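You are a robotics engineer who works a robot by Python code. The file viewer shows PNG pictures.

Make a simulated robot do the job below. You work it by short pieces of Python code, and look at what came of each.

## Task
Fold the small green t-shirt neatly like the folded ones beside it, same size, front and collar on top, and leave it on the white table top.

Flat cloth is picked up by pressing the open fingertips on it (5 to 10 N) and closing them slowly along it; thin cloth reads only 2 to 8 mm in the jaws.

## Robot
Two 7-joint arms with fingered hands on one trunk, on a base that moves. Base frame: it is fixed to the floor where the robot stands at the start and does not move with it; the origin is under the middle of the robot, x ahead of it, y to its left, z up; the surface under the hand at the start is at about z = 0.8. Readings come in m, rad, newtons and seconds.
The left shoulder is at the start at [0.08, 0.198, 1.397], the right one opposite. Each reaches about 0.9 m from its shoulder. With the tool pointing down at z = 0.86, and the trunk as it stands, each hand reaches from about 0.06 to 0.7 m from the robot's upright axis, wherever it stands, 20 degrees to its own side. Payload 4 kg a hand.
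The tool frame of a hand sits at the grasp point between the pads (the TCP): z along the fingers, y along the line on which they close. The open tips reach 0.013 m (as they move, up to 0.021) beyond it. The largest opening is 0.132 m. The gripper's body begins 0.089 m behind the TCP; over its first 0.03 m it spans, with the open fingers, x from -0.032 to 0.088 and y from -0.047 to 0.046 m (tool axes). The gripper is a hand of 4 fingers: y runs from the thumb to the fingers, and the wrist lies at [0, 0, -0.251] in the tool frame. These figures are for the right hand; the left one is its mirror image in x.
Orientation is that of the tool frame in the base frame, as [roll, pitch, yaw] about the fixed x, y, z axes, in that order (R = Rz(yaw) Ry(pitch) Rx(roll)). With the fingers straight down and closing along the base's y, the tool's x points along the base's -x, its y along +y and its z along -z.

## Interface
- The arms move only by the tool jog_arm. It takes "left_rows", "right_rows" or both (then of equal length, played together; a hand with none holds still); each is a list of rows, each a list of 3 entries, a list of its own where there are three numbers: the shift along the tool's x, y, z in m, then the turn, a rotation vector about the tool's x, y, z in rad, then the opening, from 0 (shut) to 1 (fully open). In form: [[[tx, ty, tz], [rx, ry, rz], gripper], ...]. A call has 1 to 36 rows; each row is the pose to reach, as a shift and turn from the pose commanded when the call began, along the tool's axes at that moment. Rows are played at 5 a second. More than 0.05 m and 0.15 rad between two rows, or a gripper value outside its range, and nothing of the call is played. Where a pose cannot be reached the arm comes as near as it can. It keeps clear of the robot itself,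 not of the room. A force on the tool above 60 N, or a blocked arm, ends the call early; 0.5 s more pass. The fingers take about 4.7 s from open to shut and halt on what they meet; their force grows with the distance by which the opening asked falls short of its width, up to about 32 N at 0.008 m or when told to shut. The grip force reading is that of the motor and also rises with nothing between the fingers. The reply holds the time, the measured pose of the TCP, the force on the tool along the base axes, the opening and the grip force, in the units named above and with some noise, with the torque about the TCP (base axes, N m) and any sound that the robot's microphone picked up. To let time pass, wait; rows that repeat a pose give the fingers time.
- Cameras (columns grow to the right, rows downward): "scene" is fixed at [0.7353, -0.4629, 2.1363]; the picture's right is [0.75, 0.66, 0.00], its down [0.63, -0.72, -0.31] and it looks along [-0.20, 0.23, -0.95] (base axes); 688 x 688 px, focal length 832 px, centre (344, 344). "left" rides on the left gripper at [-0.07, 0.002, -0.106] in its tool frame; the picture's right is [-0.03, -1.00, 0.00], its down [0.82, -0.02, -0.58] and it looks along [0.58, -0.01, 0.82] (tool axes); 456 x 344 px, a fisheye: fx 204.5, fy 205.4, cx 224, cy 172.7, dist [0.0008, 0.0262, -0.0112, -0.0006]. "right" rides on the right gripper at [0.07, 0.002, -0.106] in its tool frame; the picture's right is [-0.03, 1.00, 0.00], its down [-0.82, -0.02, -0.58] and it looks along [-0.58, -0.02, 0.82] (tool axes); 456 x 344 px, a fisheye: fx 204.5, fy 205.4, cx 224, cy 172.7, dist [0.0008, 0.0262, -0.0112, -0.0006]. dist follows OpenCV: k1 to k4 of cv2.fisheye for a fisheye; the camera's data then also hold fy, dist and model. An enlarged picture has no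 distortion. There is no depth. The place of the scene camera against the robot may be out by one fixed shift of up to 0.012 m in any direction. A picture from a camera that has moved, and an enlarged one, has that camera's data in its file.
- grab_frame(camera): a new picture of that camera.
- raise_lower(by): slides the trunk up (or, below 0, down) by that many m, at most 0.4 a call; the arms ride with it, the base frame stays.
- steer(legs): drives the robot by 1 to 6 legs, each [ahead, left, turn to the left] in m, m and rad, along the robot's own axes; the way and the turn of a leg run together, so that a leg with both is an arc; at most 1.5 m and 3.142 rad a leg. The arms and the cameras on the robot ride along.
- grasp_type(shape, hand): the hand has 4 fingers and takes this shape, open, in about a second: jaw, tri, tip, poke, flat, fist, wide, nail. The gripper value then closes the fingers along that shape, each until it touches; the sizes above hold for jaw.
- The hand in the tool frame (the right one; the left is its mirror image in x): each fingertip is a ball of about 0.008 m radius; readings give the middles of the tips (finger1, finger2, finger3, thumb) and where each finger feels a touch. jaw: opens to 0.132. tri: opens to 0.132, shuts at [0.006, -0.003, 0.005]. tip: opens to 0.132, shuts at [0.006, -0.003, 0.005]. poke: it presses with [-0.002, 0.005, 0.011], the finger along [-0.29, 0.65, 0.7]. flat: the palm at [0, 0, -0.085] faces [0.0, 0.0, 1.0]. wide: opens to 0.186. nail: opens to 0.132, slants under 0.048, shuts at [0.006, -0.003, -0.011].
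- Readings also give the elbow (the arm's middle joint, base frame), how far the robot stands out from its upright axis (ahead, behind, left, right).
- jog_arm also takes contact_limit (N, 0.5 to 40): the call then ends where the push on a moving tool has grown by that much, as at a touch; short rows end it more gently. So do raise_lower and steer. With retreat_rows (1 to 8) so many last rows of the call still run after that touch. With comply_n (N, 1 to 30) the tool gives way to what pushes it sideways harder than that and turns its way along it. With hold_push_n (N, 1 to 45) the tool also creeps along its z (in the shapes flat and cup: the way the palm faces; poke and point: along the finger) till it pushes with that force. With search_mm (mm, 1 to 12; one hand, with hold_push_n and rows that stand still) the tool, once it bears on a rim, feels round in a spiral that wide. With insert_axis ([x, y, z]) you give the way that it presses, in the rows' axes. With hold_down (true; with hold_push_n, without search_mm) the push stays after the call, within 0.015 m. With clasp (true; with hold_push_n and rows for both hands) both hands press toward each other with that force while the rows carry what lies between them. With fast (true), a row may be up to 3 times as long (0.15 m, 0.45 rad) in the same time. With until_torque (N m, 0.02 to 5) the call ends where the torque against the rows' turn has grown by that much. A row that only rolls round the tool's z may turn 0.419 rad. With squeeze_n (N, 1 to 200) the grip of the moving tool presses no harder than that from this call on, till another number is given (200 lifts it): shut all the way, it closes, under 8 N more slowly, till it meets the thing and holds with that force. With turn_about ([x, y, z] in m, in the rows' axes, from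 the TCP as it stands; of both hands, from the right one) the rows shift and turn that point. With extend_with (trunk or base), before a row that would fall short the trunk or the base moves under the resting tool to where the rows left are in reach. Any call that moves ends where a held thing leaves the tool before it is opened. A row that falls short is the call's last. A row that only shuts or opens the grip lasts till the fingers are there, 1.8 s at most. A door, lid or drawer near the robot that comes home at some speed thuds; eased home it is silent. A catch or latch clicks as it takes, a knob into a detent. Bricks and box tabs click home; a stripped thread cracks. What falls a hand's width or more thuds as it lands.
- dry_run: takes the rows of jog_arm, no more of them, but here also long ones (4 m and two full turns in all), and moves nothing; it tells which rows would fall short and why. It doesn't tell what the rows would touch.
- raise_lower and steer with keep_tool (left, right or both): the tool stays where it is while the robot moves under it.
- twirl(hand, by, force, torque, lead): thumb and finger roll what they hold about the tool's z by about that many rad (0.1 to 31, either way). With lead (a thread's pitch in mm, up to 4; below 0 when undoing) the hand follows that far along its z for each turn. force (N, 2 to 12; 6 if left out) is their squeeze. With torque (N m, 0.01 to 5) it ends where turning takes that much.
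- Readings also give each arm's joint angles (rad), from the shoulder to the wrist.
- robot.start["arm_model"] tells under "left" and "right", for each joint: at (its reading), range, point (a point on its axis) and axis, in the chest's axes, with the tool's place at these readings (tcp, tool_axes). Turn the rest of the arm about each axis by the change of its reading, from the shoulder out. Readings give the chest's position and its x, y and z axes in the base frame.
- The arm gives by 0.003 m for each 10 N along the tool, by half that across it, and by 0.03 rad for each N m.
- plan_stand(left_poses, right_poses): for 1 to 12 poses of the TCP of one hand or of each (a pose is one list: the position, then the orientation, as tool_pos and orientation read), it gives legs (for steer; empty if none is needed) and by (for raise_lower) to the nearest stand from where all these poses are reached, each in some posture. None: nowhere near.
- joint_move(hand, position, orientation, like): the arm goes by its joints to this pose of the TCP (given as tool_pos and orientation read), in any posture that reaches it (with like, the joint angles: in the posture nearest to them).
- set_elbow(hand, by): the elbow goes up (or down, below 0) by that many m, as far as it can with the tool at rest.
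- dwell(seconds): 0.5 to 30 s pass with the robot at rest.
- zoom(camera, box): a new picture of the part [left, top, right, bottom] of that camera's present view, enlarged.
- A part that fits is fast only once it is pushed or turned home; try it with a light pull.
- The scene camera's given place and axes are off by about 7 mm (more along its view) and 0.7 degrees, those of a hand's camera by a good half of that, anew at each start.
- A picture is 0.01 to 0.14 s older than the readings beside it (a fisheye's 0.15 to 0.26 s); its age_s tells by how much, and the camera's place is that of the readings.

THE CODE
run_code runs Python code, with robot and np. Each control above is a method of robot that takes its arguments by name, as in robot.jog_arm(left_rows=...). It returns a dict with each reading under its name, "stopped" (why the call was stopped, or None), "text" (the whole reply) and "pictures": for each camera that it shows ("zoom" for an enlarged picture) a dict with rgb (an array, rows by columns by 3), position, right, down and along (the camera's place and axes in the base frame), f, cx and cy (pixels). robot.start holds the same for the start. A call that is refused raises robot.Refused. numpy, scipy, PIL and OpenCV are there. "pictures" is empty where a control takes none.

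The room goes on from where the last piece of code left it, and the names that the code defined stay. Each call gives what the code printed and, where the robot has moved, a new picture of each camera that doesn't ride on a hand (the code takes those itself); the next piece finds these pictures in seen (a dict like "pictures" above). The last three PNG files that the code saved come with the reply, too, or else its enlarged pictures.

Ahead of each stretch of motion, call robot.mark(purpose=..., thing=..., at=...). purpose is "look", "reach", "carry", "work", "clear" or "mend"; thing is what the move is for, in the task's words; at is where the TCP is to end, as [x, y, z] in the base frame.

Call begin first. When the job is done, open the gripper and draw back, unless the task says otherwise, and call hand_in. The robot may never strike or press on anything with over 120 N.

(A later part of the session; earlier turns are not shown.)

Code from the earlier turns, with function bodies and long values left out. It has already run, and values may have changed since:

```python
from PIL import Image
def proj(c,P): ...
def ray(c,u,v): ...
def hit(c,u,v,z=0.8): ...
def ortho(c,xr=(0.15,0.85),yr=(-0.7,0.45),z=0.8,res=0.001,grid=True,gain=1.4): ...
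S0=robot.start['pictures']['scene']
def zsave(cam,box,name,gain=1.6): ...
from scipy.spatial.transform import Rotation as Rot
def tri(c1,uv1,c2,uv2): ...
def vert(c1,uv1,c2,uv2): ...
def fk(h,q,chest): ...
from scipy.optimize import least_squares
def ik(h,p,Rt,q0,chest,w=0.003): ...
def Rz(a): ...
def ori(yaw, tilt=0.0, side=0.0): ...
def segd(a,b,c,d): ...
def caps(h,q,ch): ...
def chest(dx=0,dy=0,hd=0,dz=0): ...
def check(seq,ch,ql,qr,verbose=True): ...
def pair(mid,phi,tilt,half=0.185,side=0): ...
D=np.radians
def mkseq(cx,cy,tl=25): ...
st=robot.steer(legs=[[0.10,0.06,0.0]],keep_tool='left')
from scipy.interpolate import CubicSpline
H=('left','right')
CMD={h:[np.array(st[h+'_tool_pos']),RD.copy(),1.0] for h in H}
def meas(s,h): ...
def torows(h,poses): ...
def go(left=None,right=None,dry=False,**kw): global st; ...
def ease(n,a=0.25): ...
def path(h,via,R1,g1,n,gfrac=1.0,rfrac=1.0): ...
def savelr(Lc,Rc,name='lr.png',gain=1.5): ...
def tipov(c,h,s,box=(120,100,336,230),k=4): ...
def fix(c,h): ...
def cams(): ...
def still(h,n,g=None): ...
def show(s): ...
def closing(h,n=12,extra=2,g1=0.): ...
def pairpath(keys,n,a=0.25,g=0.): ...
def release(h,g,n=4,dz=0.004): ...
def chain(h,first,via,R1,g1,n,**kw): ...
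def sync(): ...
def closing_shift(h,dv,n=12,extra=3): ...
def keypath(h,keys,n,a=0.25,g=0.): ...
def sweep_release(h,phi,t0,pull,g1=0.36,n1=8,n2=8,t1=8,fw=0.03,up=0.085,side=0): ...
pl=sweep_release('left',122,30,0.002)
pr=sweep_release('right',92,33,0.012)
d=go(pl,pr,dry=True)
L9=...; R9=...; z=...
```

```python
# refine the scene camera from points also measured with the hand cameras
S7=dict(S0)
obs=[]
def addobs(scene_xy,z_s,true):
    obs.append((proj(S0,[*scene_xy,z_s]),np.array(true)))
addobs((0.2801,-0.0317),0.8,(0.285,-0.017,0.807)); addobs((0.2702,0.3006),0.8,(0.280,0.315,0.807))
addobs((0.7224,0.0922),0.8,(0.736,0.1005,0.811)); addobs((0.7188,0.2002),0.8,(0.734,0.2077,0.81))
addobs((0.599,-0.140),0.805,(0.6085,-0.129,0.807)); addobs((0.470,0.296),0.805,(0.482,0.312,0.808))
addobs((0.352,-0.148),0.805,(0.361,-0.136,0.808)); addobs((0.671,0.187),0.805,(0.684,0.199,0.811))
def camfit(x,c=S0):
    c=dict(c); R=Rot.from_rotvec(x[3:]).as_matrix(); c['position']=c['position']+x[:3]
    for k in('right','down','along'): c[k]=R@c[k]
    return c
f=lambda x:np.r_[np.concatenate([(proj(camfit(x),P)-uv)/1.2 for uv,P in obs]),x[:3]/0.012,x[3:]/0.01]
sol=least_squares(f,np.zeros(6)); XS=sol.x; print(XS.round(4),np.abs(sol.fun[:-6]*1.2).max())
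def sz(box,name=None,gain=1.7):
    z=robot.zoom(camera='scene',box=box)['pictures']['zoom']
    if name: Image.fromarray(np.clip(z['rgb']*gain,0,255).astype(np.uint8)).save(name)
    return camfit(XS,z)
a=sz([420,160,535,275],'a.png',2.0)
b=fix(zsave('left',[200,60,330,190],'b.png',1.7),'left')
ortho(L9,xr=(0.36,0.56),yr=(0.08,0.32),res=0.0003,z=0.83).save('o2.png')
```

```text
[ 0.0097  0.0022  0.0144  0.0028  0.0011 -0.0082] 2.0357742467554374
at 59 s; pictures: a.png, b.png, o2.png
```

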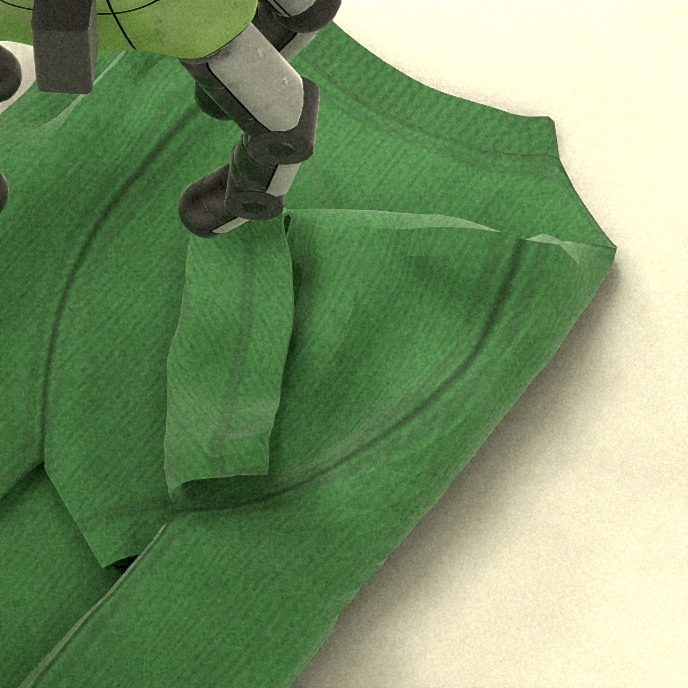

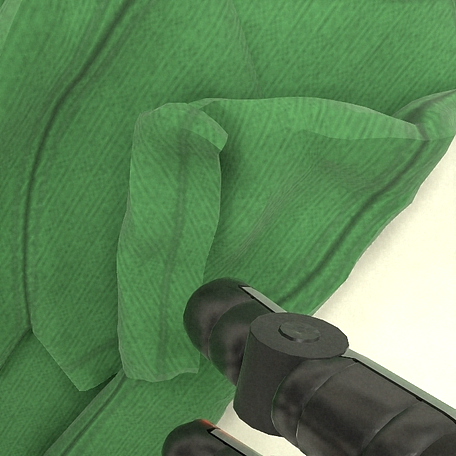

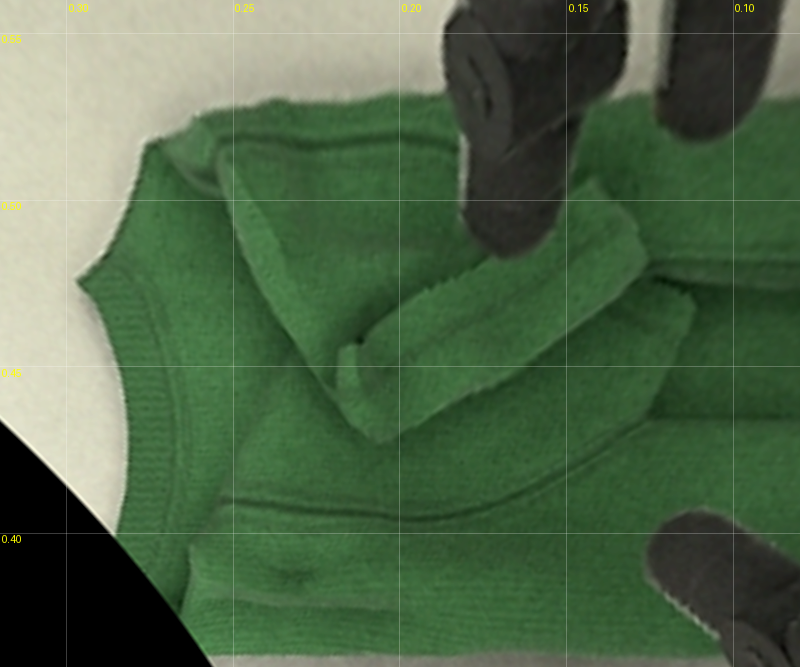

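```python
for n,u1,u2 in [('cuff low corner',(268,474),(197,372)),('cuff fold low',(172,497),(130,378)),('cuff top',(288,232),(222,148)),('seam end',(520,238),(418,130)),('sleeve1 corner',(107,567),(81,391)),('sleeve1 pit',(45,463),(32,333)),('sleeve edge',(285,209),(205,99))]:
    print(n,tri(a,u1,b,u2))
ortho(a,xr=(0.36,0.56),yr=(0.08,0.32),res=0.0003,z=0.83).save('o1.png')
```

```text
cuff low corner (array([0.5028, 0.1444, 0.8376]), np.float64(0.0002))
cuff fold low (array([0.4849, 0.125 , 0.8288]), np.float64(0.0008))
cuff top (array([0.4576, 0.2138, 0.83  ]), np.float64(0.0003))
seam end (array([0.5112, 0.2546, 0.833 ]), np.float64(0.0011))
sleeve1 corner (array([0.4801, 0.1018, 0.8114]), np.float64(0.0015))
sleeve1 pit (array([0.4454, 0.1163, 0.8112]), np.float64(0.001))
sleeve edge (array([0.4487, 0.2239, 0.818 ]), np.float64(0.0031))
at 59 s; pictures: o1.png
```

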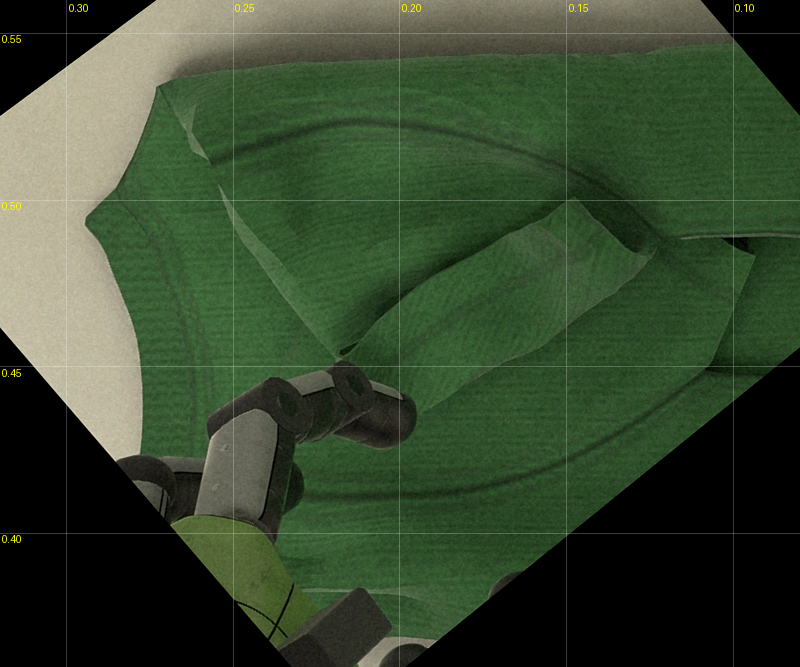

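```python
sync()
nv=np.array([-np.sin(D(123)),np.cos(D(123)),0]); Rb=ori(D(123),D(-14)); g=0.36
b0=np.array([0.493,0.187,0])
def tcp_from_ball(b,R,g): return b+(0.008+g*0.066)*R[:,1]-0.005*R[:,2]
p_in=tcp_from_ball(b0+[0,0,0.831],Rb,g)
first=path('left',[p_in+[-0.006,-0.004,0.04],p_in],Rb,g,7,rfrac=0.8)
cs=CubicSpline([0,0.022,0.042,0.06,0.076],[0.831,0.831,0.838,0.832,0.828],bc_type='clamped')
sw=[(tcp_from_ball(b0+nv*s+[0,0,float(cs(s))],Rb,g),Rb,g) for s in 0.076*ease(10,0.2)]
pl=chain('left',first+sw,[sw[-1][0]+nv*0.008+[0,0,0.03],sw[-1][0]+nv*0.005+[0,0,0.085]],ori(D(123),0),g,6)
d=go(pl,None,dry=True)
if 'every row is in reach' in d['text']:
    robot.mark(purpose='mend',thing='small green t-shirt: brush the turned-back sleeve cuff flat',at=sw[-1][0].tolist())
    go(pl,None)
    L9,R9=cams(); savelr(L9,R9); z=sz([280,110,560,390],'a.png')
    ortho(z,xr=(0.3,0.62),yr=(-0.2,0.36),res=0.0005,z=0.812).save('o1.png')
```

```text
every row is in reach
left fingertips at the last pose, as now bent (base frame): [[0.364, 0.124, 0.919], [0.384, 0.095, 0.919], [0.436, 0.129, 0.919], [0.418, 0.159, 0.919]]
t 64.1 stopped None chest [0.1004, 0.0597, 1.3938]
left [0.4    0.1262 0.9257] dcmd [-0.2 -0.6  0.2] drot [-0.001 -0.002 -0.   ] F [1.9, -0.1, -0.4] gap 0.046 gf 0.1 
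   tips [[-0.0183, 0.0321, 0.0056], [0.0179, 0.0316, 0.0056], [0.0176, -0.0314, 0.0058], [-0.0176, -0.0327, 0.0059]] 
   q [-0.538, -0.564, 0.653, 1.894, 2.061, 2.618, 0.035]
right [ 0.4516 -0.1028  0.9175] dcmd [0. 0. 0.] drot [-0.     0.002 -0.   ] F [0.8, 1.4, -0.7] gap 0.0455 gf 0.0 
   tips [[0.0177, 0.0325, 0.0055], [-0.0186, 0.0316, 0.0062], [-0.0183, -0.033, 0.0065], [0.019, -0.0309, 0.0055]] 
   q [-0.143, -0.613, 0.632, 1.925, 2.304, 2.272, -0.719]
at 64 s; pictures: scene, lr.png, a.png, o1.png
```

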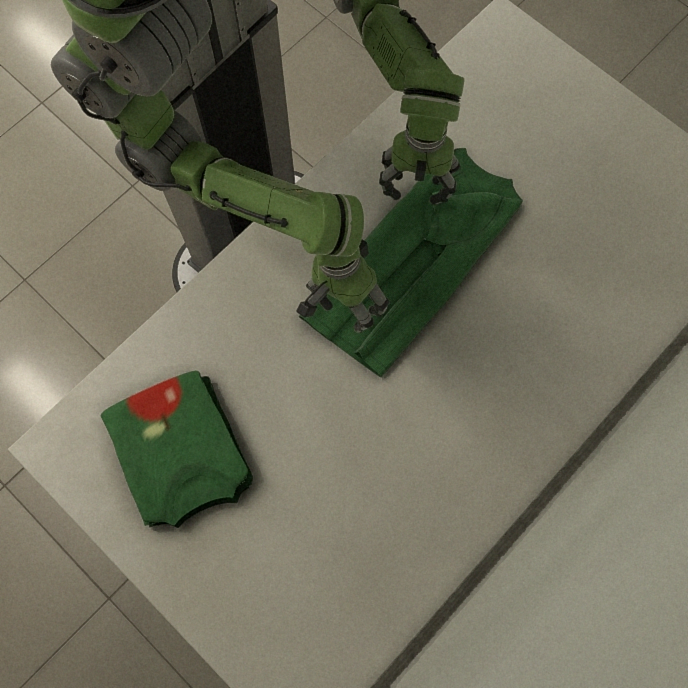

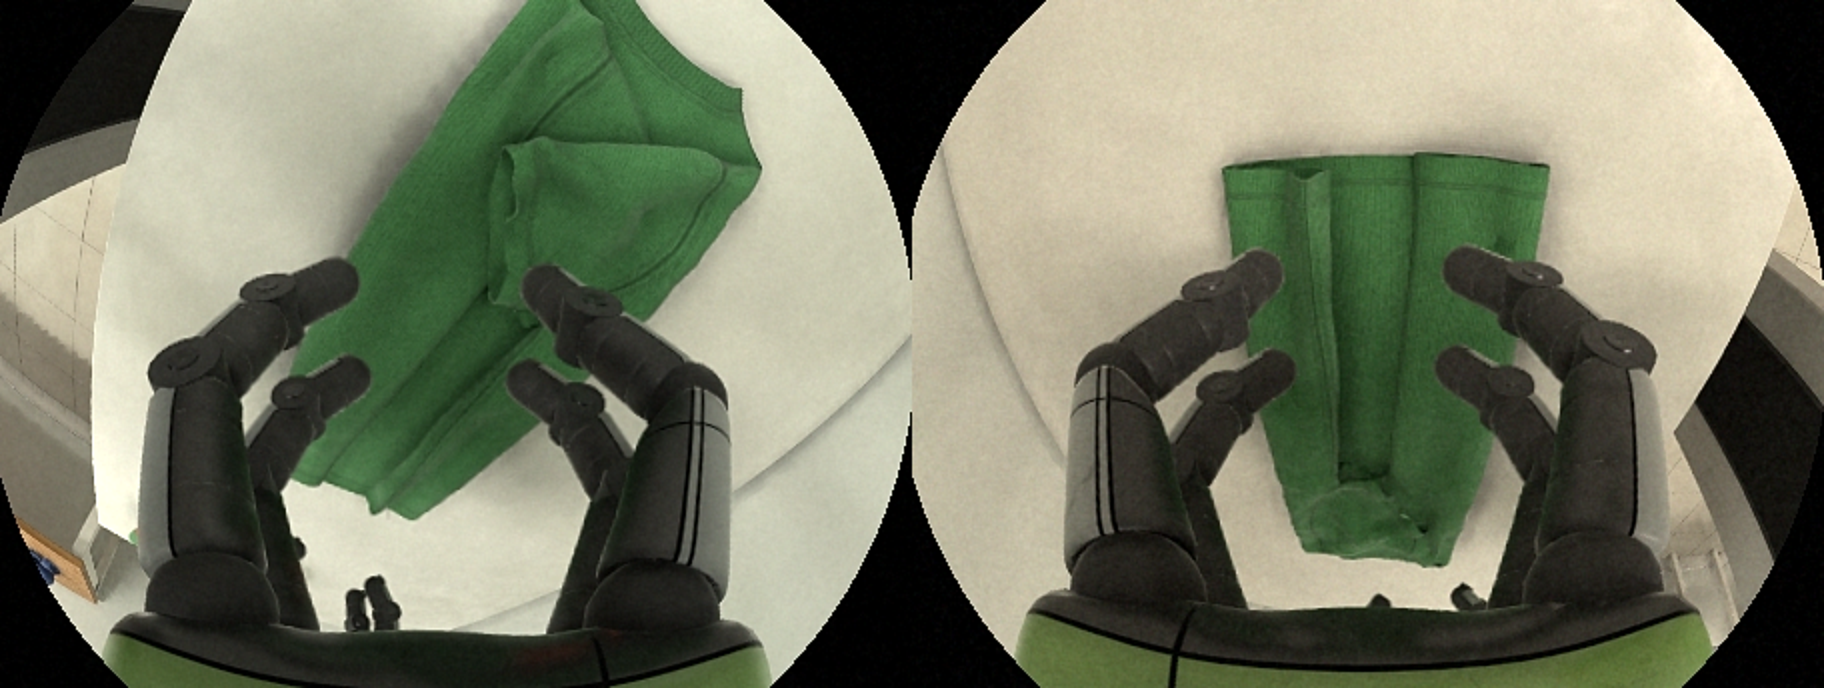

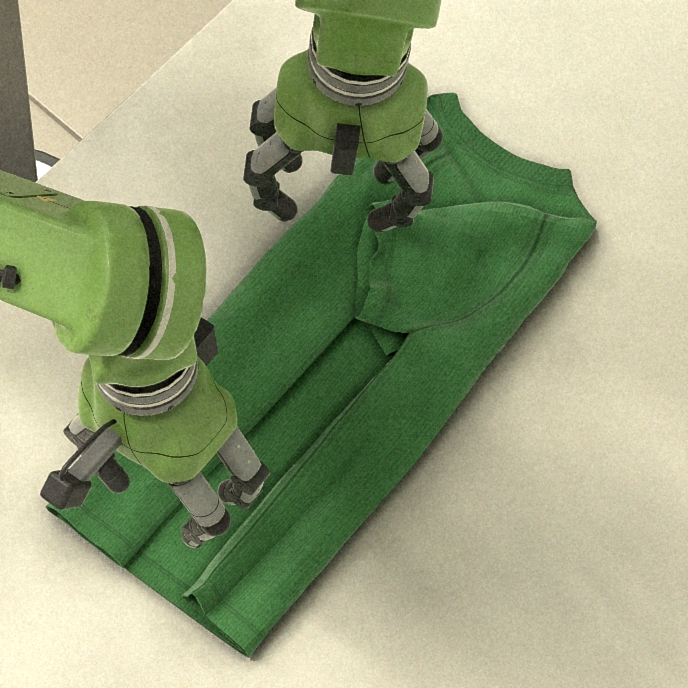

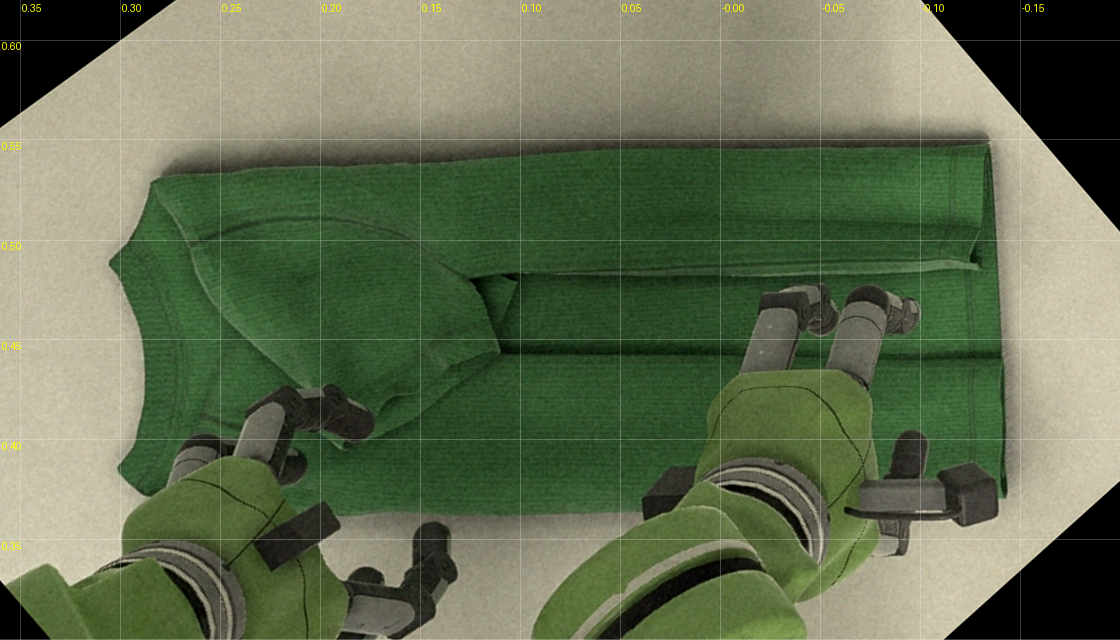

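```python
def hempair(y,z,tilt,s,cfg,sep=0.122,xc=None):
    xc=0.4585-0.0316*(y+0.1) if xc is None else xc
    ph=2.4; ax=np.array([np.cos(D(ph)),np.sin(D(ph)),0]); c=np.array([xc,y,z])
    if cfg=='Lnear': return (c-ax*sep/2,ori(D(180+ph),D(-tilt),D(s))),(c+ax*sep/2,ori(D(180+ph),D(-tilt),D(-s)))
    return (c+ax*sep/2,ori(D(ph),D(tilt),D(s))),(c-ax*sep/2,ori(D(ph),D(tilt),D(-s)))
qlc=np.array(st['left_joint angles']); qrc=np.array(st['right_joint angles'])
res=[]
for cfg,hds,bys in (('Lnear',(25,40,55),(-0.2,-0.13,-0.06)),('Lfar',(-25,-40,-55),(0.2,0.27,0.34))):
  for hd in hds:
    for by in bys:
      for s in (10,):
        seq=[(n,*hempair(y,z,t,s,cfg)) for n,y,z,t in (('g',-0.1,0.82,0),('a',-0.04,0.92,5),('b',0.08,0.96,12),('c',0.19,0.92,20),('e',0.24,0.845,25))]
        q0l=qlc.copy(); q0r=qrc.copy(); q0l[6]=0.5 if cfg=='Lnear' else -1.0; q0r[6]=-1.0 if cfg=='Lnear' else 0.5
        _,_,o=check(seq,chest(0.1,by,D(hd),0),q0l,q0r,False)
        print(cfg,hd,by,s,'err',o[:,:2].max(0).round(3),'clear',o[:,2].round(3))
```

```text
Lnear 25 -0.2 10 err [0.    0.123] clear [0.015 0.034 0.052 0.04  0.05 ]
Lnear 25 -0.13 10 err [0.    0.082] clear [-0.014  0.016  0.046  0.046  0.041]
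Lnear 25 -0.06 10 err [0.    0.042] clear [-0.052 -0.012  0.032  0.052  0.042]
Lnear 40 -0.2 10 err [0.    0.088] clear [0.008 0.031 0.052 0.046 0.045]
Lnear 40 -0.13 10 err [0.    0.047] clear [-0.029  0.009  0.045  0.052  0.043]
Lnear 40 -0.06 10 err [0.    0.008] clear [-0.075 -0.025  0.03   0.052  0.05 ]
Lnear 55 -0.2 10 err [0.007 0.053] clear [-0.013  0.021  0.052  0.052  0.045]
Lnear 55 -0.13 10 err [0.003 0.013] clear [-0.059 -0.009  0.039  0.052  0.05 ]
Lnear 55 -0.06 10 err [0.006 0.   ] clear [-0.108 -0.052  0.02   0.052  0.053]
Lfar -25 0.2 10 err [0. 0.] clear [ 0.052  0.052  0.026 -0.04  -0.102]
Lfar -25 0.27 10 err [0.027 0.   ] clear [ 0.045  0.052  0.046  0.002 -0.054]
Lfar -25 0.34 10 err [0.068 0.   ] clear [ 0.039  0.052  0.052  0.029 -0.015]
Lfar -40 0.2 10 err [0. 0.] clear [ 0.052  0.052  0.017 -0.069 -0.107]
Lfar -40 0.27 10 err [0. 0.] clear [ 0.052  0.052  0.042 -0.018 -0.087]
Lfar -40 0.34 10 err [0.031 0.   ] clear [ 0.046  0.052  0.052  0.021 -0.032]
Lfar -55 0.2 10 err [0. 0.] clear [ 0.052  0.048 -0.005 -0.105 -0.072]
Lfar -55 0.27 10 err [0. 0.] clear [ 0.052  0.052  0.03  -0.054 -0.107]
Lfar -55 0.34 10 err [0.001 0.   ] clear [ 0.052  0.052  0.051 -0.002 -0.069]
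at 64 s; pictures: none, as the robot has not moved
```

```python
def hp(y,z,tl,tr,sl,sr,sep=0.122):
    return hempair(y,z,tl,sl,'Lnear',sep)[0],hempair(y,z,tr,sr,'Lnear',sep)[1]
for hd in (30,40,50):
  for by in (-0.19,-0.15):
    for dz in (0,-0.08):
      for sl,sr in ((12,8),(8,12)):
        seq=[(n,*hp(y,z,t,t2,sl*k+(1-k)*12,sr*k)) for n,y,z,t,t2,k in (('g',-0.1,0.82,0,0,1),('a',-0.04,0.92,10,0,0.8),('b',0.08,0.96,15,0,0.5),('c',0.19,0.92,22,4,0.2),('e',0.24,0.845,25,8,0))]
        q0l=qlc.copy(); q0r=qrc.copy(); q0l[6]=0.5; q0r[6]=-1.0
        _,_,o=check(seq,chest(0.11,by,D(hd),dz),q0l,q0r,False)
        print(hd,by,dz,sl,sr,'err',o[:,:2].max(0).round(3),'clear',o[:,2].round(3))
```

```text
30 -0.19 0 12 8 err [0.    0.045] clear [0.015 0.052 0.052 0.049 0.044]
30 -0.19 0 8 12 err [0.    0.045] clear [0.011 0.052 0.052 0.049 0.044]
30 -0.19 -0.08 12 8 err [0.    0.022] clear [0.014 0.05  0.052 0.049 0.043]
30 -0.19 -0.08 8 12 err [0.    0.022] clear [0.012 0.05  0.052 0.049 0.043]
30 -0.15 0 12 8 err [0.    0.021] clear [-0.002  0.043  0.052  0.049  0.043]
30 -0.15 0 8 12 err [0.    0.021] clear [-0.007  0.043  0.052  0.049  0.043]
30 -0.15 -0.08 12 8 err [0.    0.001] clear [-0.002  0.04   0.052  0.049  0.046]
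30 -0.15 -0.08 8 12 err [0.    0.001] clear [-0.006  0.04   0.052  0.049  0.046]
40 -0.19 0 12 8 err [0.    0.021] clear [0.009 0.05  0.052 0.049 0.044]
40 -0.19 0 8 12 err [0.    0.021] clear [0.004 0.05  0.052 0.049 0.044]
40 -0.19 -0.08 12 8 err [0.    0.001] clear [0.008 0.047 0.052 0.049 0.046]
40 -0.19 -0.08 8 12 err [0.    0.001] clear [0.005 0.047 0.052 0.049 0.046]
40 -0.15 0 12 8 err [0. 0.] clear [-0.012  0.039  0.052  0.049  0.046]
40 -0.15 0 8 12 err [0. 0.] clear [-0.017  0.038  0.052  0.049  0.046]
40 -0.15 -0.08 12 8 err [0. 0.] clear [-0.011  0.036  0.052  0.049  0.046]
40 -0.15 -0.08 8 12 err [0. 0.] clear [-0.015  0.036  0.052  0.049  0.046]
50 -0.19 0 12 8 err [0.002 0.001] clear [-0.003  0.045  0.052  0.049  0.046]
50 -0.19 0 8 12 err [0.002 0.001] clear [-0.009  0.044  0.052  0.049  0.046]
50 -0.19 -0.08 12 8 err [0. 0.] clear [-0.003  0.042  0.052  0.049  0.046]
50 -0.19 -0.08 8 12 err [0. 0.] clear [-0.007  0.041  0.052  0.049  0.046]
50 -0.15 0 12 8 err [0.002 0.   ] clear [-0.029  0.032  0.052  0.049  0.046]
50 -0.15 0 8 12 err [0.002 0.   ] clear [-0.033  0.03   0.052  0.049  0.046]
50 -0.15 -0.08 12 8 err [0. 0.] clear [-0.027  0.029  0.052  0.049  0.046]
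50 -0.15 -0.08 8 12 err [0. 0.] clear [-0.031  0.028  0.052  0.049  0.046]
at 64 s; pictures: none, as the robot has not moved
```

```python
sync()
bx0,by0,hd0=st['robot x, y, heading']
def torel(ps,b):
    Rr=Rz(hd0-D(b[2])); o=np.array([b[0],b[1],0]); o0=np.array([bx0,by0,0])
    return [(Rr@(p-o)+o0,Rr@R,g) for p,R,g in ps]
def testbase(b,sl=12,sr=10,sep=0.122,dz=0):
    keys=(('p',-0.1,0.86,0,0,1),('g',-0.1,0.817,0,0,1),('a',-0.04,0.92,10,0,0.8),('b',0.08,0.96,15,0,0.5),('c',0.19,0.92,22,4,0.2),('e',0.24,0.845,25,8,0))
    P=[hp(y,z-dz,t,t2,sl*k+(1-k)*12,sr*k,sep) for n,y,z,t,t2,k in keys]
    Lp=torel([(*p[0],0.29) for p in P],b); Rp=torel([(*p[1],0.29) for p in P],b)
    s=robot.dry_run(left_rows=torows('left',Lp),right_rows=torows('right',Rp))
    print(b,sl,sr,dz,'|',' / '.join(t for t in s['text'].split('\n') if 'fingertips' not in t))
for b in ((0.11,-0.19,40),(0.11,-0.15,40),(0.11,-0.22,45),(0.11,-0.19,50),(0.11,-0.17,32)):
    testbase(b)
```

```text
(0.11, -0.19, 40) 12 10 0 | right hand would fall short: row 6 (row 6: the arm is stretched; short by 0.028 m and 0.017 rad; the last pose is in reach with the trunk moved by -0.1 m; with extend_with the robot looks for a place from which the rows are in reach)
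(0.11, -0.15, 40) 12 10 0 | every row is in reach
(0.11, -0.22, 45) 12 10 0 | right hand would fall short: row 6 (row 6: the arm is stretched; short by 0.037 m and 0.035 rad; the last pose is in reach with the trunk moved by -0.1 m; with extend_with the robot looks for a place from which the rows are in reach)
(0.11, -0.19, 50) 12 10 0 | every row is in reach
(0.11, -0.17, 32) 12 10 0 | right hand would fall short: row 6 (row 6: the arm is stretched; short by 0.038 m and 0.035 rad; the last pose is in reach with the trunk moved by -0.1 m; with extend_with the robot looks for a place from which the rows are in reach)
at 64 s; pictures: scene
```

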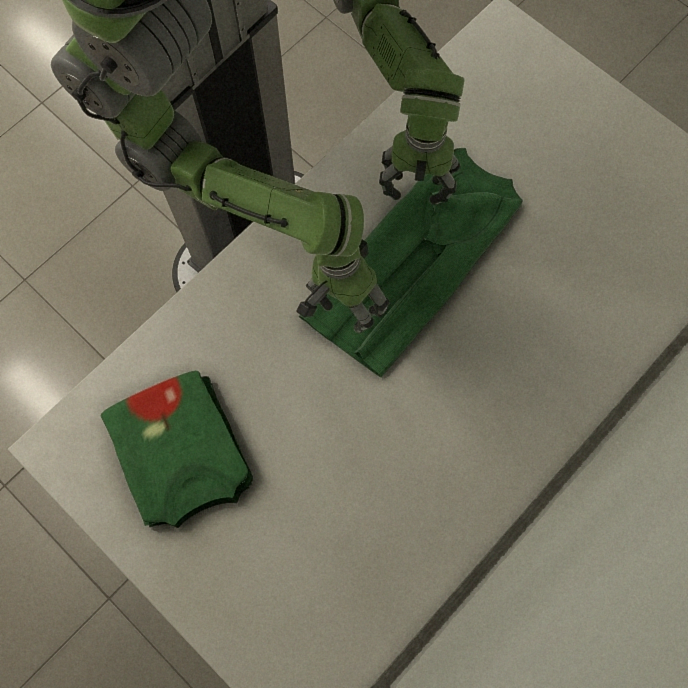

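```python
testbase((0.11,-0.15,40),0,0,0.07)
testbase((0.11,-0.05,40))
testbase((0.11,-0.16,42),6,6,0.122)
testbase((0.11,-0.16,42),9,7,0.122)
testbase((0.11,-0.16,42),12,10,0.122)
# which links are nearest in my own model
ch=chest(0.11,-0.16,D(42),0); P=hp(-0.1,0.817,0,0,10,8)
q0l=qlc.copy(); q0r=qrc.copy(); q0l[6]=0.5; q0r[6]=-1.0
ql,_=ik('left',*P[0],q0l,ch); qr,_=ik('right',*P[1],q0r,ch)
cl=caps('left',ql,ch); cr=caps('right',qr,ch)
print(np.array([[segd(a_,b_,c_,e_)-r1-r2 for c_,e_,r2 in cr] for a_,b_,r1 in cl]).round(3)); print(fk('left',ql,ch)[2].round(3),fk('right',qr,ch)[2].round(3))
```

```text
(0.11, -0.15, 40) 0 0 0 | left hand would fall short: row 1, 2, 3 (row 1: the arm would meet the other arm; short by 0.047 m and 0.07 rad; another posture of the arm reaches the last pose; with extend_with the robot looks for a place from which the rows are in reach) / right hand would fall short: row 3 (row 3: the arm would meet the other arm; short by 0.11 m and 0.0 rad; another posture of the arm reaches the last pose; with extend_with the robot looks for a place from which the rows are in reach)
(0.11, -0.05, 40) 12 10 0 | left hand would fall short: row 1, 2, 3 (row 1: the arm would meet the other arm; short by 0.049 m and 0.052 rad; another posture of the arm reaches the last pose; with extend_with the robot looks for a place from which the rows are in reach) / right hand would fall short: row 3 (row 3: the arm would meet the other arm; short by 0.11 m and 0.035 rad; another posture of the arm reaches the last pose; with extend_with the robot looks for a place from which the rows are in reach)
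(0.11, -0.16, 42) 6 6 0 | every row is in reach
(0.11, -0.16, 42) 9 7 0 | every row is in reach
(0.11, -0.16, 42) 12 10 0 | every row is in reach
[[ 0.264  0.274  0.315  0.357  0.466  0.523  0.534]
 [ 0.261  0.227  0.232  0.26   0.376  0.399  0.412]
 [ 0.219  0.149  0.152  0.168  0.279  0.302  0.315]
 [ 0.159  0.046 -0.011 -0.011  0.093  0.143  0.153]
 [ 0.164  0.051 -0.007 -0.008  0.053  0.067  0.085]
 [ 0.3    0.143  0.075  0.074  0.066  0.052  0.099]
 [ 0.297  0.142  0.082  0.081  0.085  0.1    0.116]]
[[ 0.037  0.041  1.497]
 [ 0.037  0.041  1.397]
 [ 0.017  0.051  1.231]
 [ 0.075  0.024  1.071]
 [ 0.166 -0.018  1.045]
 [ 0.354 -0.104  1.065]
 [ 0.366 -0.104  0.996]] [[ 0.301 -0.253  1.498]
 [ 0.301 -0.253  1.397]
 [ 0.244 -0.288  1.243]
 [ 0.293 -0.257  1.082]
 [ 0.378 -0.205  1.052]
 [ 0.554 -0.096  1.066]
 [ 0.545 -0.096  0.997]]
at 64 s; pictures: scene
```

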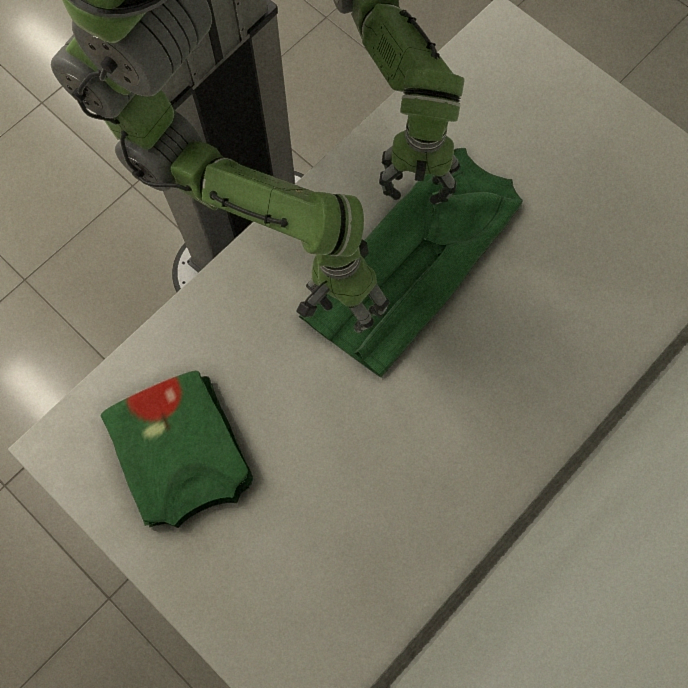

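```python
testbase((0.11,-0.175,45),4,3,0.122)
testbase((0.11,-0.175,45),6,5,0.122)
th=D(45); dd=Rz(-th/2)@np.array([0.11-bx0,-0.175-by0,0])/(np.sin(th/2)/(th/2)); print(dd)
robot.mark(purpose='reach',thing='small green t-shirt: both hem corners',at=[0.52,-0.1,0.86])
st=robot.steer(legs=[[float(dd[0]),float(dd[1]),float(th)]])
for h in H:
    p,R=meas(st,h); CMD[h][0]=p; CMD[h][1]=R
show(st); print(st['robot x, y, heading'])
L10,R10=cams(); savelr(L10,R10)
ortho(R10,xr=(0.3,0.62),yr=(-0.2,0.36),res=0.0005,z=0.812).save('o2.png')
ortho(L10,xr=(0.3,0.62),yr=(-0.2,0.36),res=0.0005,z=0.812).save('o3.png')
```

```text
(0.11, -0.175, 45) 4 3 0 | every row is in reach
(0.11, -0.175, 45) 6 5 0 | every row is in reach
[-0.08255459 -0.22504699  0.        ]
t 66.7 stopped None chest [0.1088, -0.1715, 1.3938]
left [0.2742 0.0869 0.9254] dcmd [0. 0. 0.] drot [0. 0. 0.] F [1.0, -0.6, 2.4] gap 0.046 gf 0.0 
   tips [[-0.0183, 0.0321, 0.0056], [0.0179, 0.0316, 0.0056], [0.0176, -0.0314, 0.0058], [-0.0176, -0.0327, 0.0059]] 
   q [-0.534, -0.564, 0.654, 1.894, 2.061, 2.62, 0.03]
right [ 0.4728 -0.0397  0.9176] dcmd [0. 0. 0.] drot [0. 0. 0.] F [0.2, 0.8, -0.1] gap 0.0455 gf 0.1 
   tips [[0.0177, 0.0325, 0.0055], [-0.0186, 0.0316, 0.0062], [-0.0183, -0.033, 0.0065], [0.019, -0.0309, 0.0055]] 
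   q [-0.143, -0.613, 0.632, 1.925, 2.304, 2.272, -0.719]
[0.1067, -0.1774, 0.782]
at 67 s; pictures: scene, lr.png, o2.png, o3.png
```

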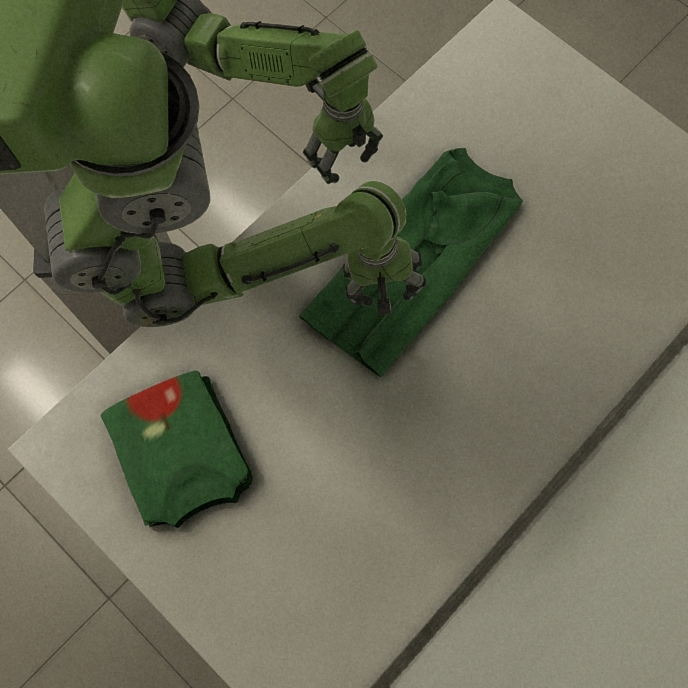

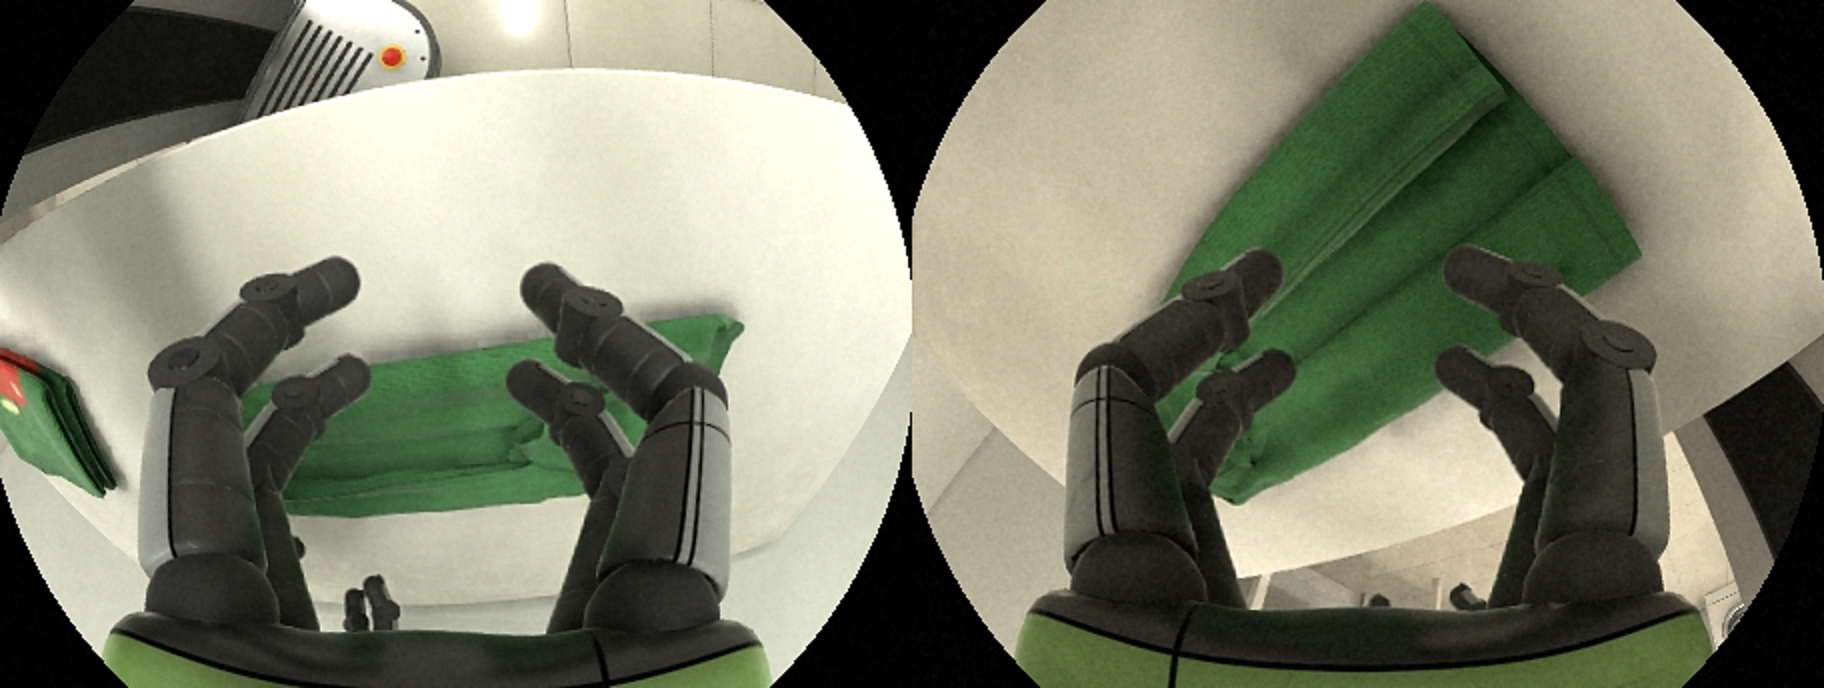

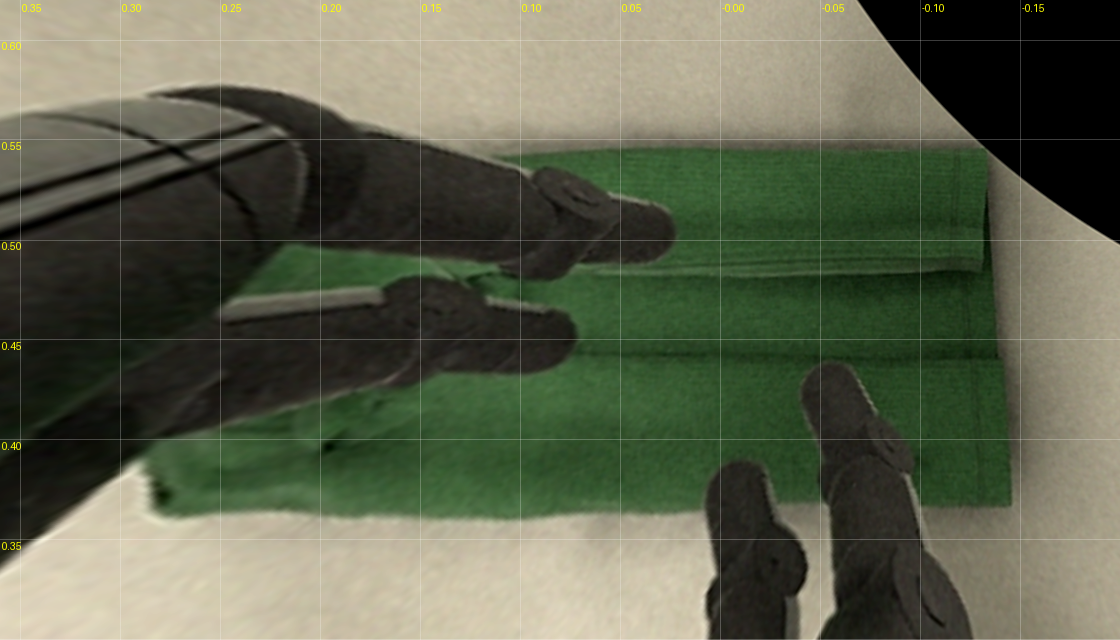

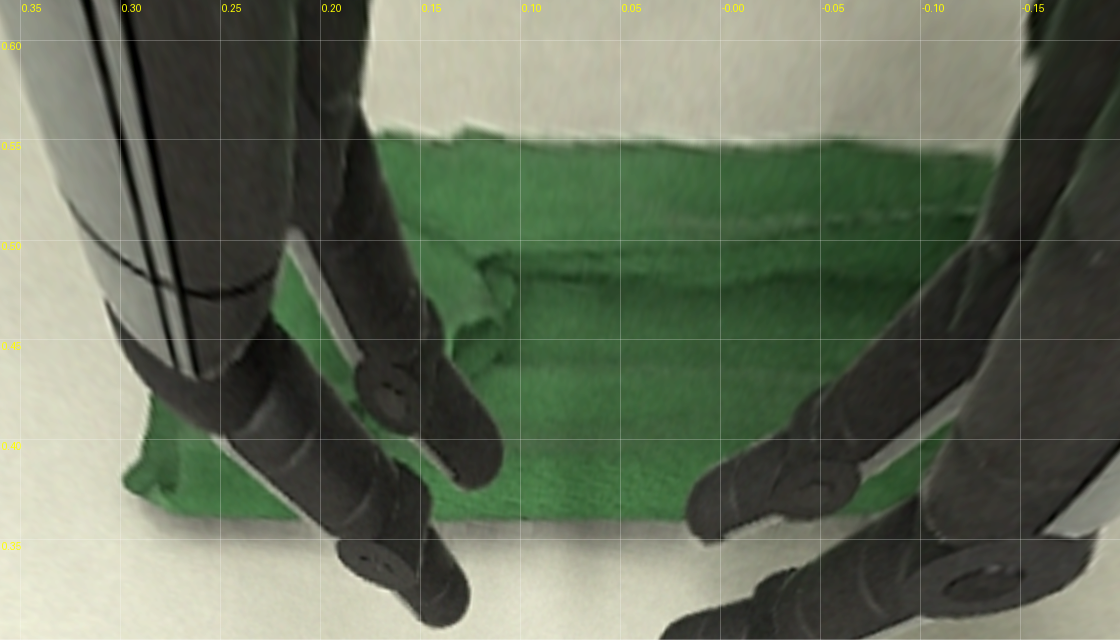

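```python
RL=ori(D(184),0,D(3.5)); RR=ori(D(184),0,D(-3))
pl=path('left',[[0.345,-0.03,0.90],[0.399,-0.107,0.848]],RL,0.29,11)
pr=path('right',[[0.503,-0.077,0.892],[0.518,-0.096,0.848]],RR,0.29,11)
d=go(pl,pr,dry=True)
if 'every row is in reach' in d['text']:
    go(pl,pr)
    L8,R8=cams(); savelr(L8,R8)
    i1=ortho(L8,xr=(0.33,0.59),yr=(-0.2,0.02),res=0.0004,z=0.812); i2=ortho(R8,xr=(0.33,0.59),yr=(-0.2,0.02),res=0.0004,z=0.812)
    Image.fromarray(np.hstack([np.array(i1),np.array(i2)])).save('o2.png')
```

```text
every row is in reach
left fingertips at the last pose, as now bent (base frame): [[0.385, -0.141, 0.84], [0.42, -0.138, 0.842], [0.416, -0.076, 0.843], [0.38, -0.078, 0.84]]
right fingertips at the last pose, as now bent (base frame): [[0.538, -0.128, 0.841], [0.502, -0.131, 0.842], [0.498, -0.067, 0.843], [0.535, -0.065, 0.841]]
t 69.8 stopped None chest [0.1103, -0.1741, 1.3903]
left [ 0.3989 -0.1071  0.8491] dcmd [-0.1 -0.1  1.1] drot [-0.001  0.002 -0.002] F [-0.2, 1.8, 2.5] gap 0.0384 gf 0.0 
   tips [[-0.0177, 0.0259, 0.0056], [0.0179, 0.0267, 0.0048], [0.0179, -0.0271, 0.0046], [-0.0186, -0.0287, 0.0048]] 
   q [-1.133, 0.024, 0.185, 1.593, 2.356, 2.173, 1.225]
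right [ 0.519  -0.0976  0.8476] dcmd [ 1.  -1.6 -0.4] drot [0.003 0.002 0.003] F [0.3, 0.9, -0.2] gap 0.0377 gf 0.0 
   tips [[0.0179, 0.0273, 0.0049], [-0.0181, 0.0269, 0.0054], [-0.0183, -0.0275, 0.0054], [0.0192, -0.0271, 0.0058]] 
   q [0.166, -0.569, 0.723, 1.571, 2.393, 2.206, -1.803]
at 70 s; pictures: scene, lr.png, o2.png
```

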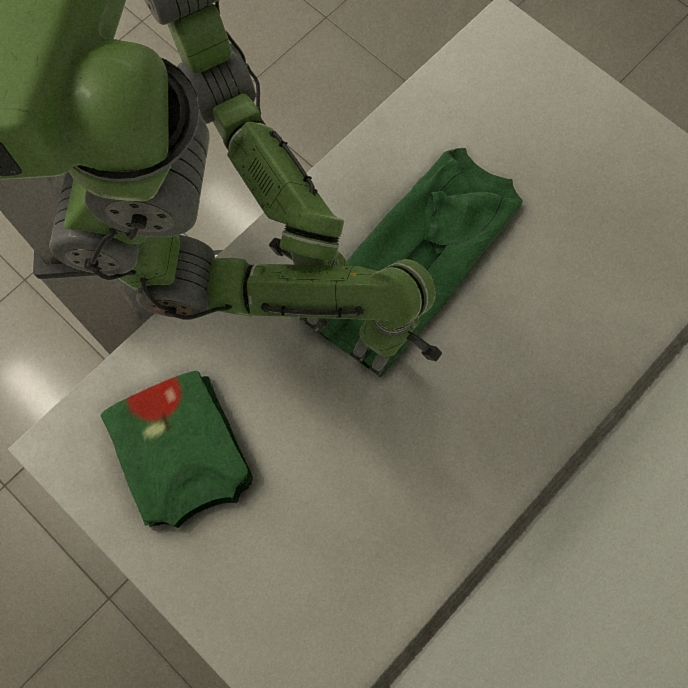

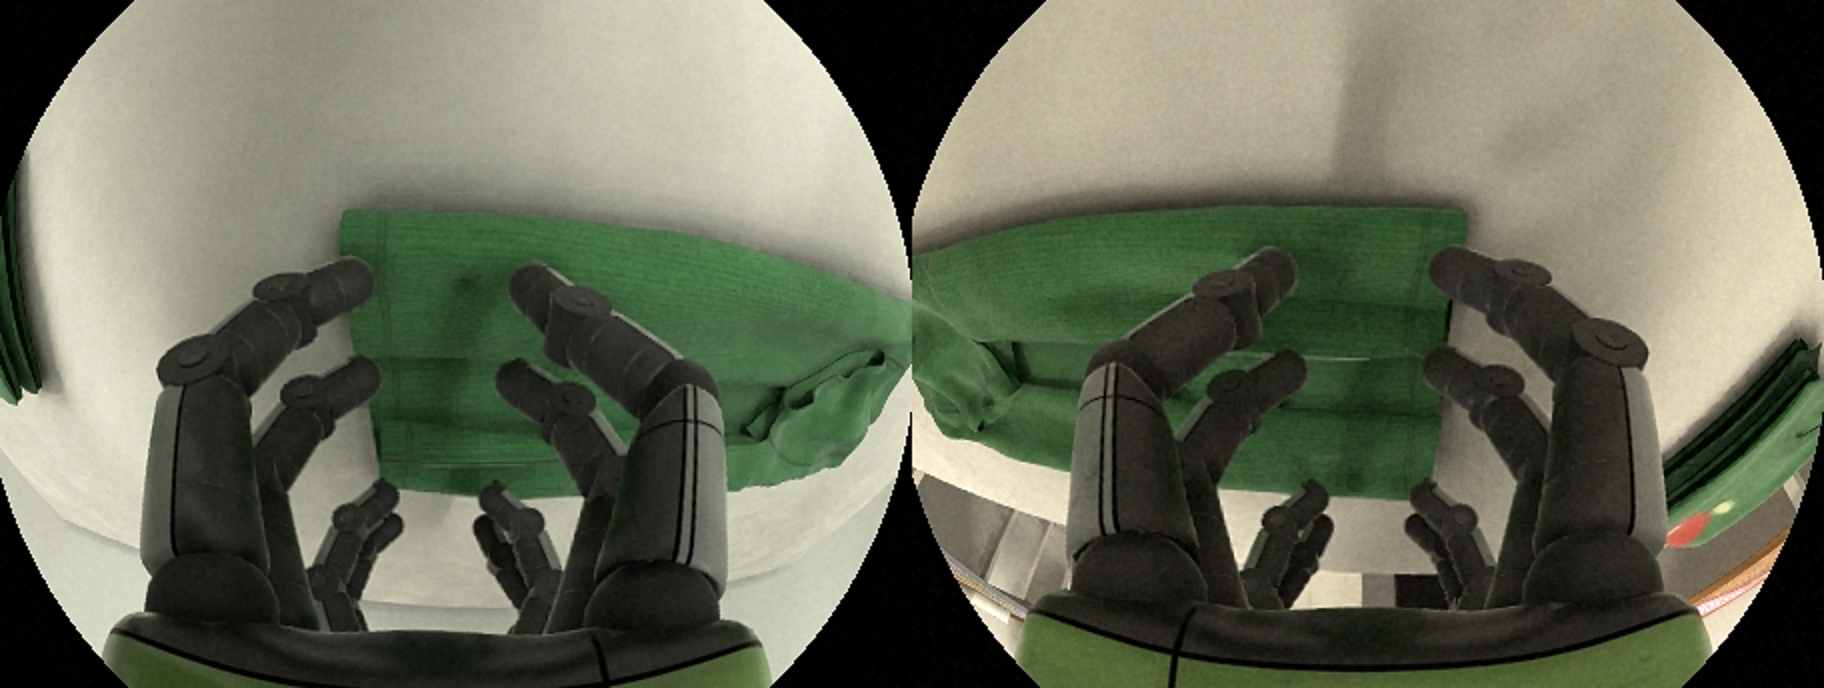

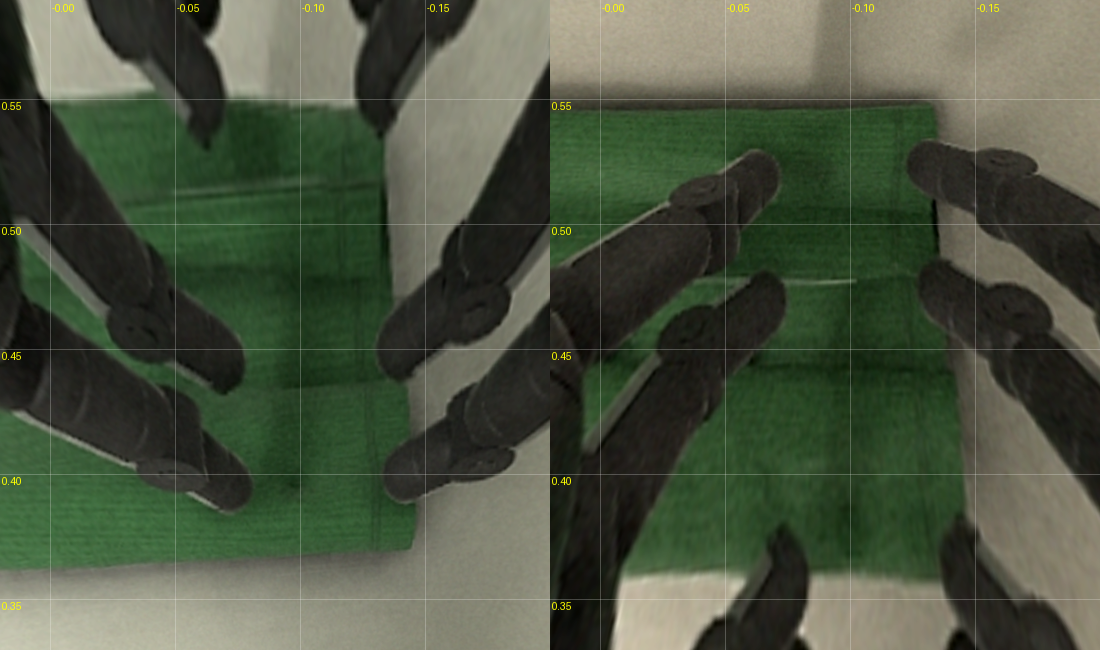

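```python
sync()
go(path('left',[[0.400,-0.109,0.822]],RL,0.29,3),path('right',[[0.517,-0.097,0.822]],RR,0.29,3))
go(still('left',8),still('right',8),hold_push_n=9)
ok=all(st[h+'_contact_force'][2]>5.5 for h in H)
if ok:
    go(closing_shift('left',-0.017*RL[:,1]),closing_shift('right',-0.017*RR[:,1]),hold_push_n=8)
L9,R9=cams(); savelr(L9,R9); z=sz([280,110,560,390],'a.png')
ortho(z,xr=(0.3,0.62),yr=(-0.2,0.36),res=0.0005,z=0.812).save('o1.png')
```

```text
t 70.8 stopped None chest [0.1108, -0.1744, 1.3903]
left [ 0.3989 -0.1074  0.8458] dcmd [-1.1  1.6 23.8] drot [-0.001  0.002 -0.002] F [1.0, 1.1, 2.8] gap 0.0384 gf 0.0 
   tips [[-0.0177, 0.0259, 0.0056], [0.0179, 0.0267, 0.0048], [0.0179, -0.0271, 0.0046], [-0.0186, -0.0287, 0.0048]] 
   q [-1.133, 0.026, 0.178, 1.588, 2.367, 2.157, 1.234]
right [ 0.5183 -0.0975  0.8404] dcmd [ 1.3 -0.5 18.4] drot [0.003 0.002 0.003] F [1.2, 1.3, 0.7] gap 0.0377 gf 0.2 
   tips [[0.0179, 0.0273, 0.0049], [-0.0181, 0.0269, 0.0054], [-0.0183, -0.0275, 0.0054], [0.0192, -0.0271, 0.0058]] 
   q [0.162, -0.56, 0.702, 1.564, 2.41, 2.176, -1.782]
  * left hand out of reach, approached as far as the arm can : row 1 (row 1: the arm would meet the other arm; short by 0.005 m and 0.0 rad)
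t 72.9 stopped None chest [0.1102, -0.1744, 1.3903]
left [ 0.3994 -0.1071  0.836 ] dcmd [ 0.5  0.3 -9.8] drot [-0.001  0.002 -0.002] F [0.7, -0.2, 3.0] gap 0.0384 gf 0.1 
   tips [[-0.0177, 0.0259, 0.0056], [0.0179, 0.0267, 0.0048], [0.0179, -0.0271, 0.0046], [-0.0186, -0.0287, 0.0048]] 
   q [-1.131, 0.035, 0.159, 1.569, 2.395, 2.11, 1.262]
right [ 0.5166 -0.0973  0.8185] dcmd [ -1.7   0.2 -21.9] drot [0.004 0.001 0.003] F [-0.5, 0.8, 4.0] gap 0.0393 gf 0.1 
   tips [[0.0179, 0.0273, 0.0049], [-0.0181, 0.0269, 0.0054], [-0.0183, -0.0275, 0.0054], [0.0183, -0.0268, 0.0041]] 
   q [0.159, -0.532, 0.641, 1.538, 2.464, 2.084, -1.724]
  * left_mean force : [1.02, -0.06, 3.22]
  * right_mean force : [0.0, 0.64, 1.3]
at 73 s; pictures: scene, lr.png, a.png, o1.png
```

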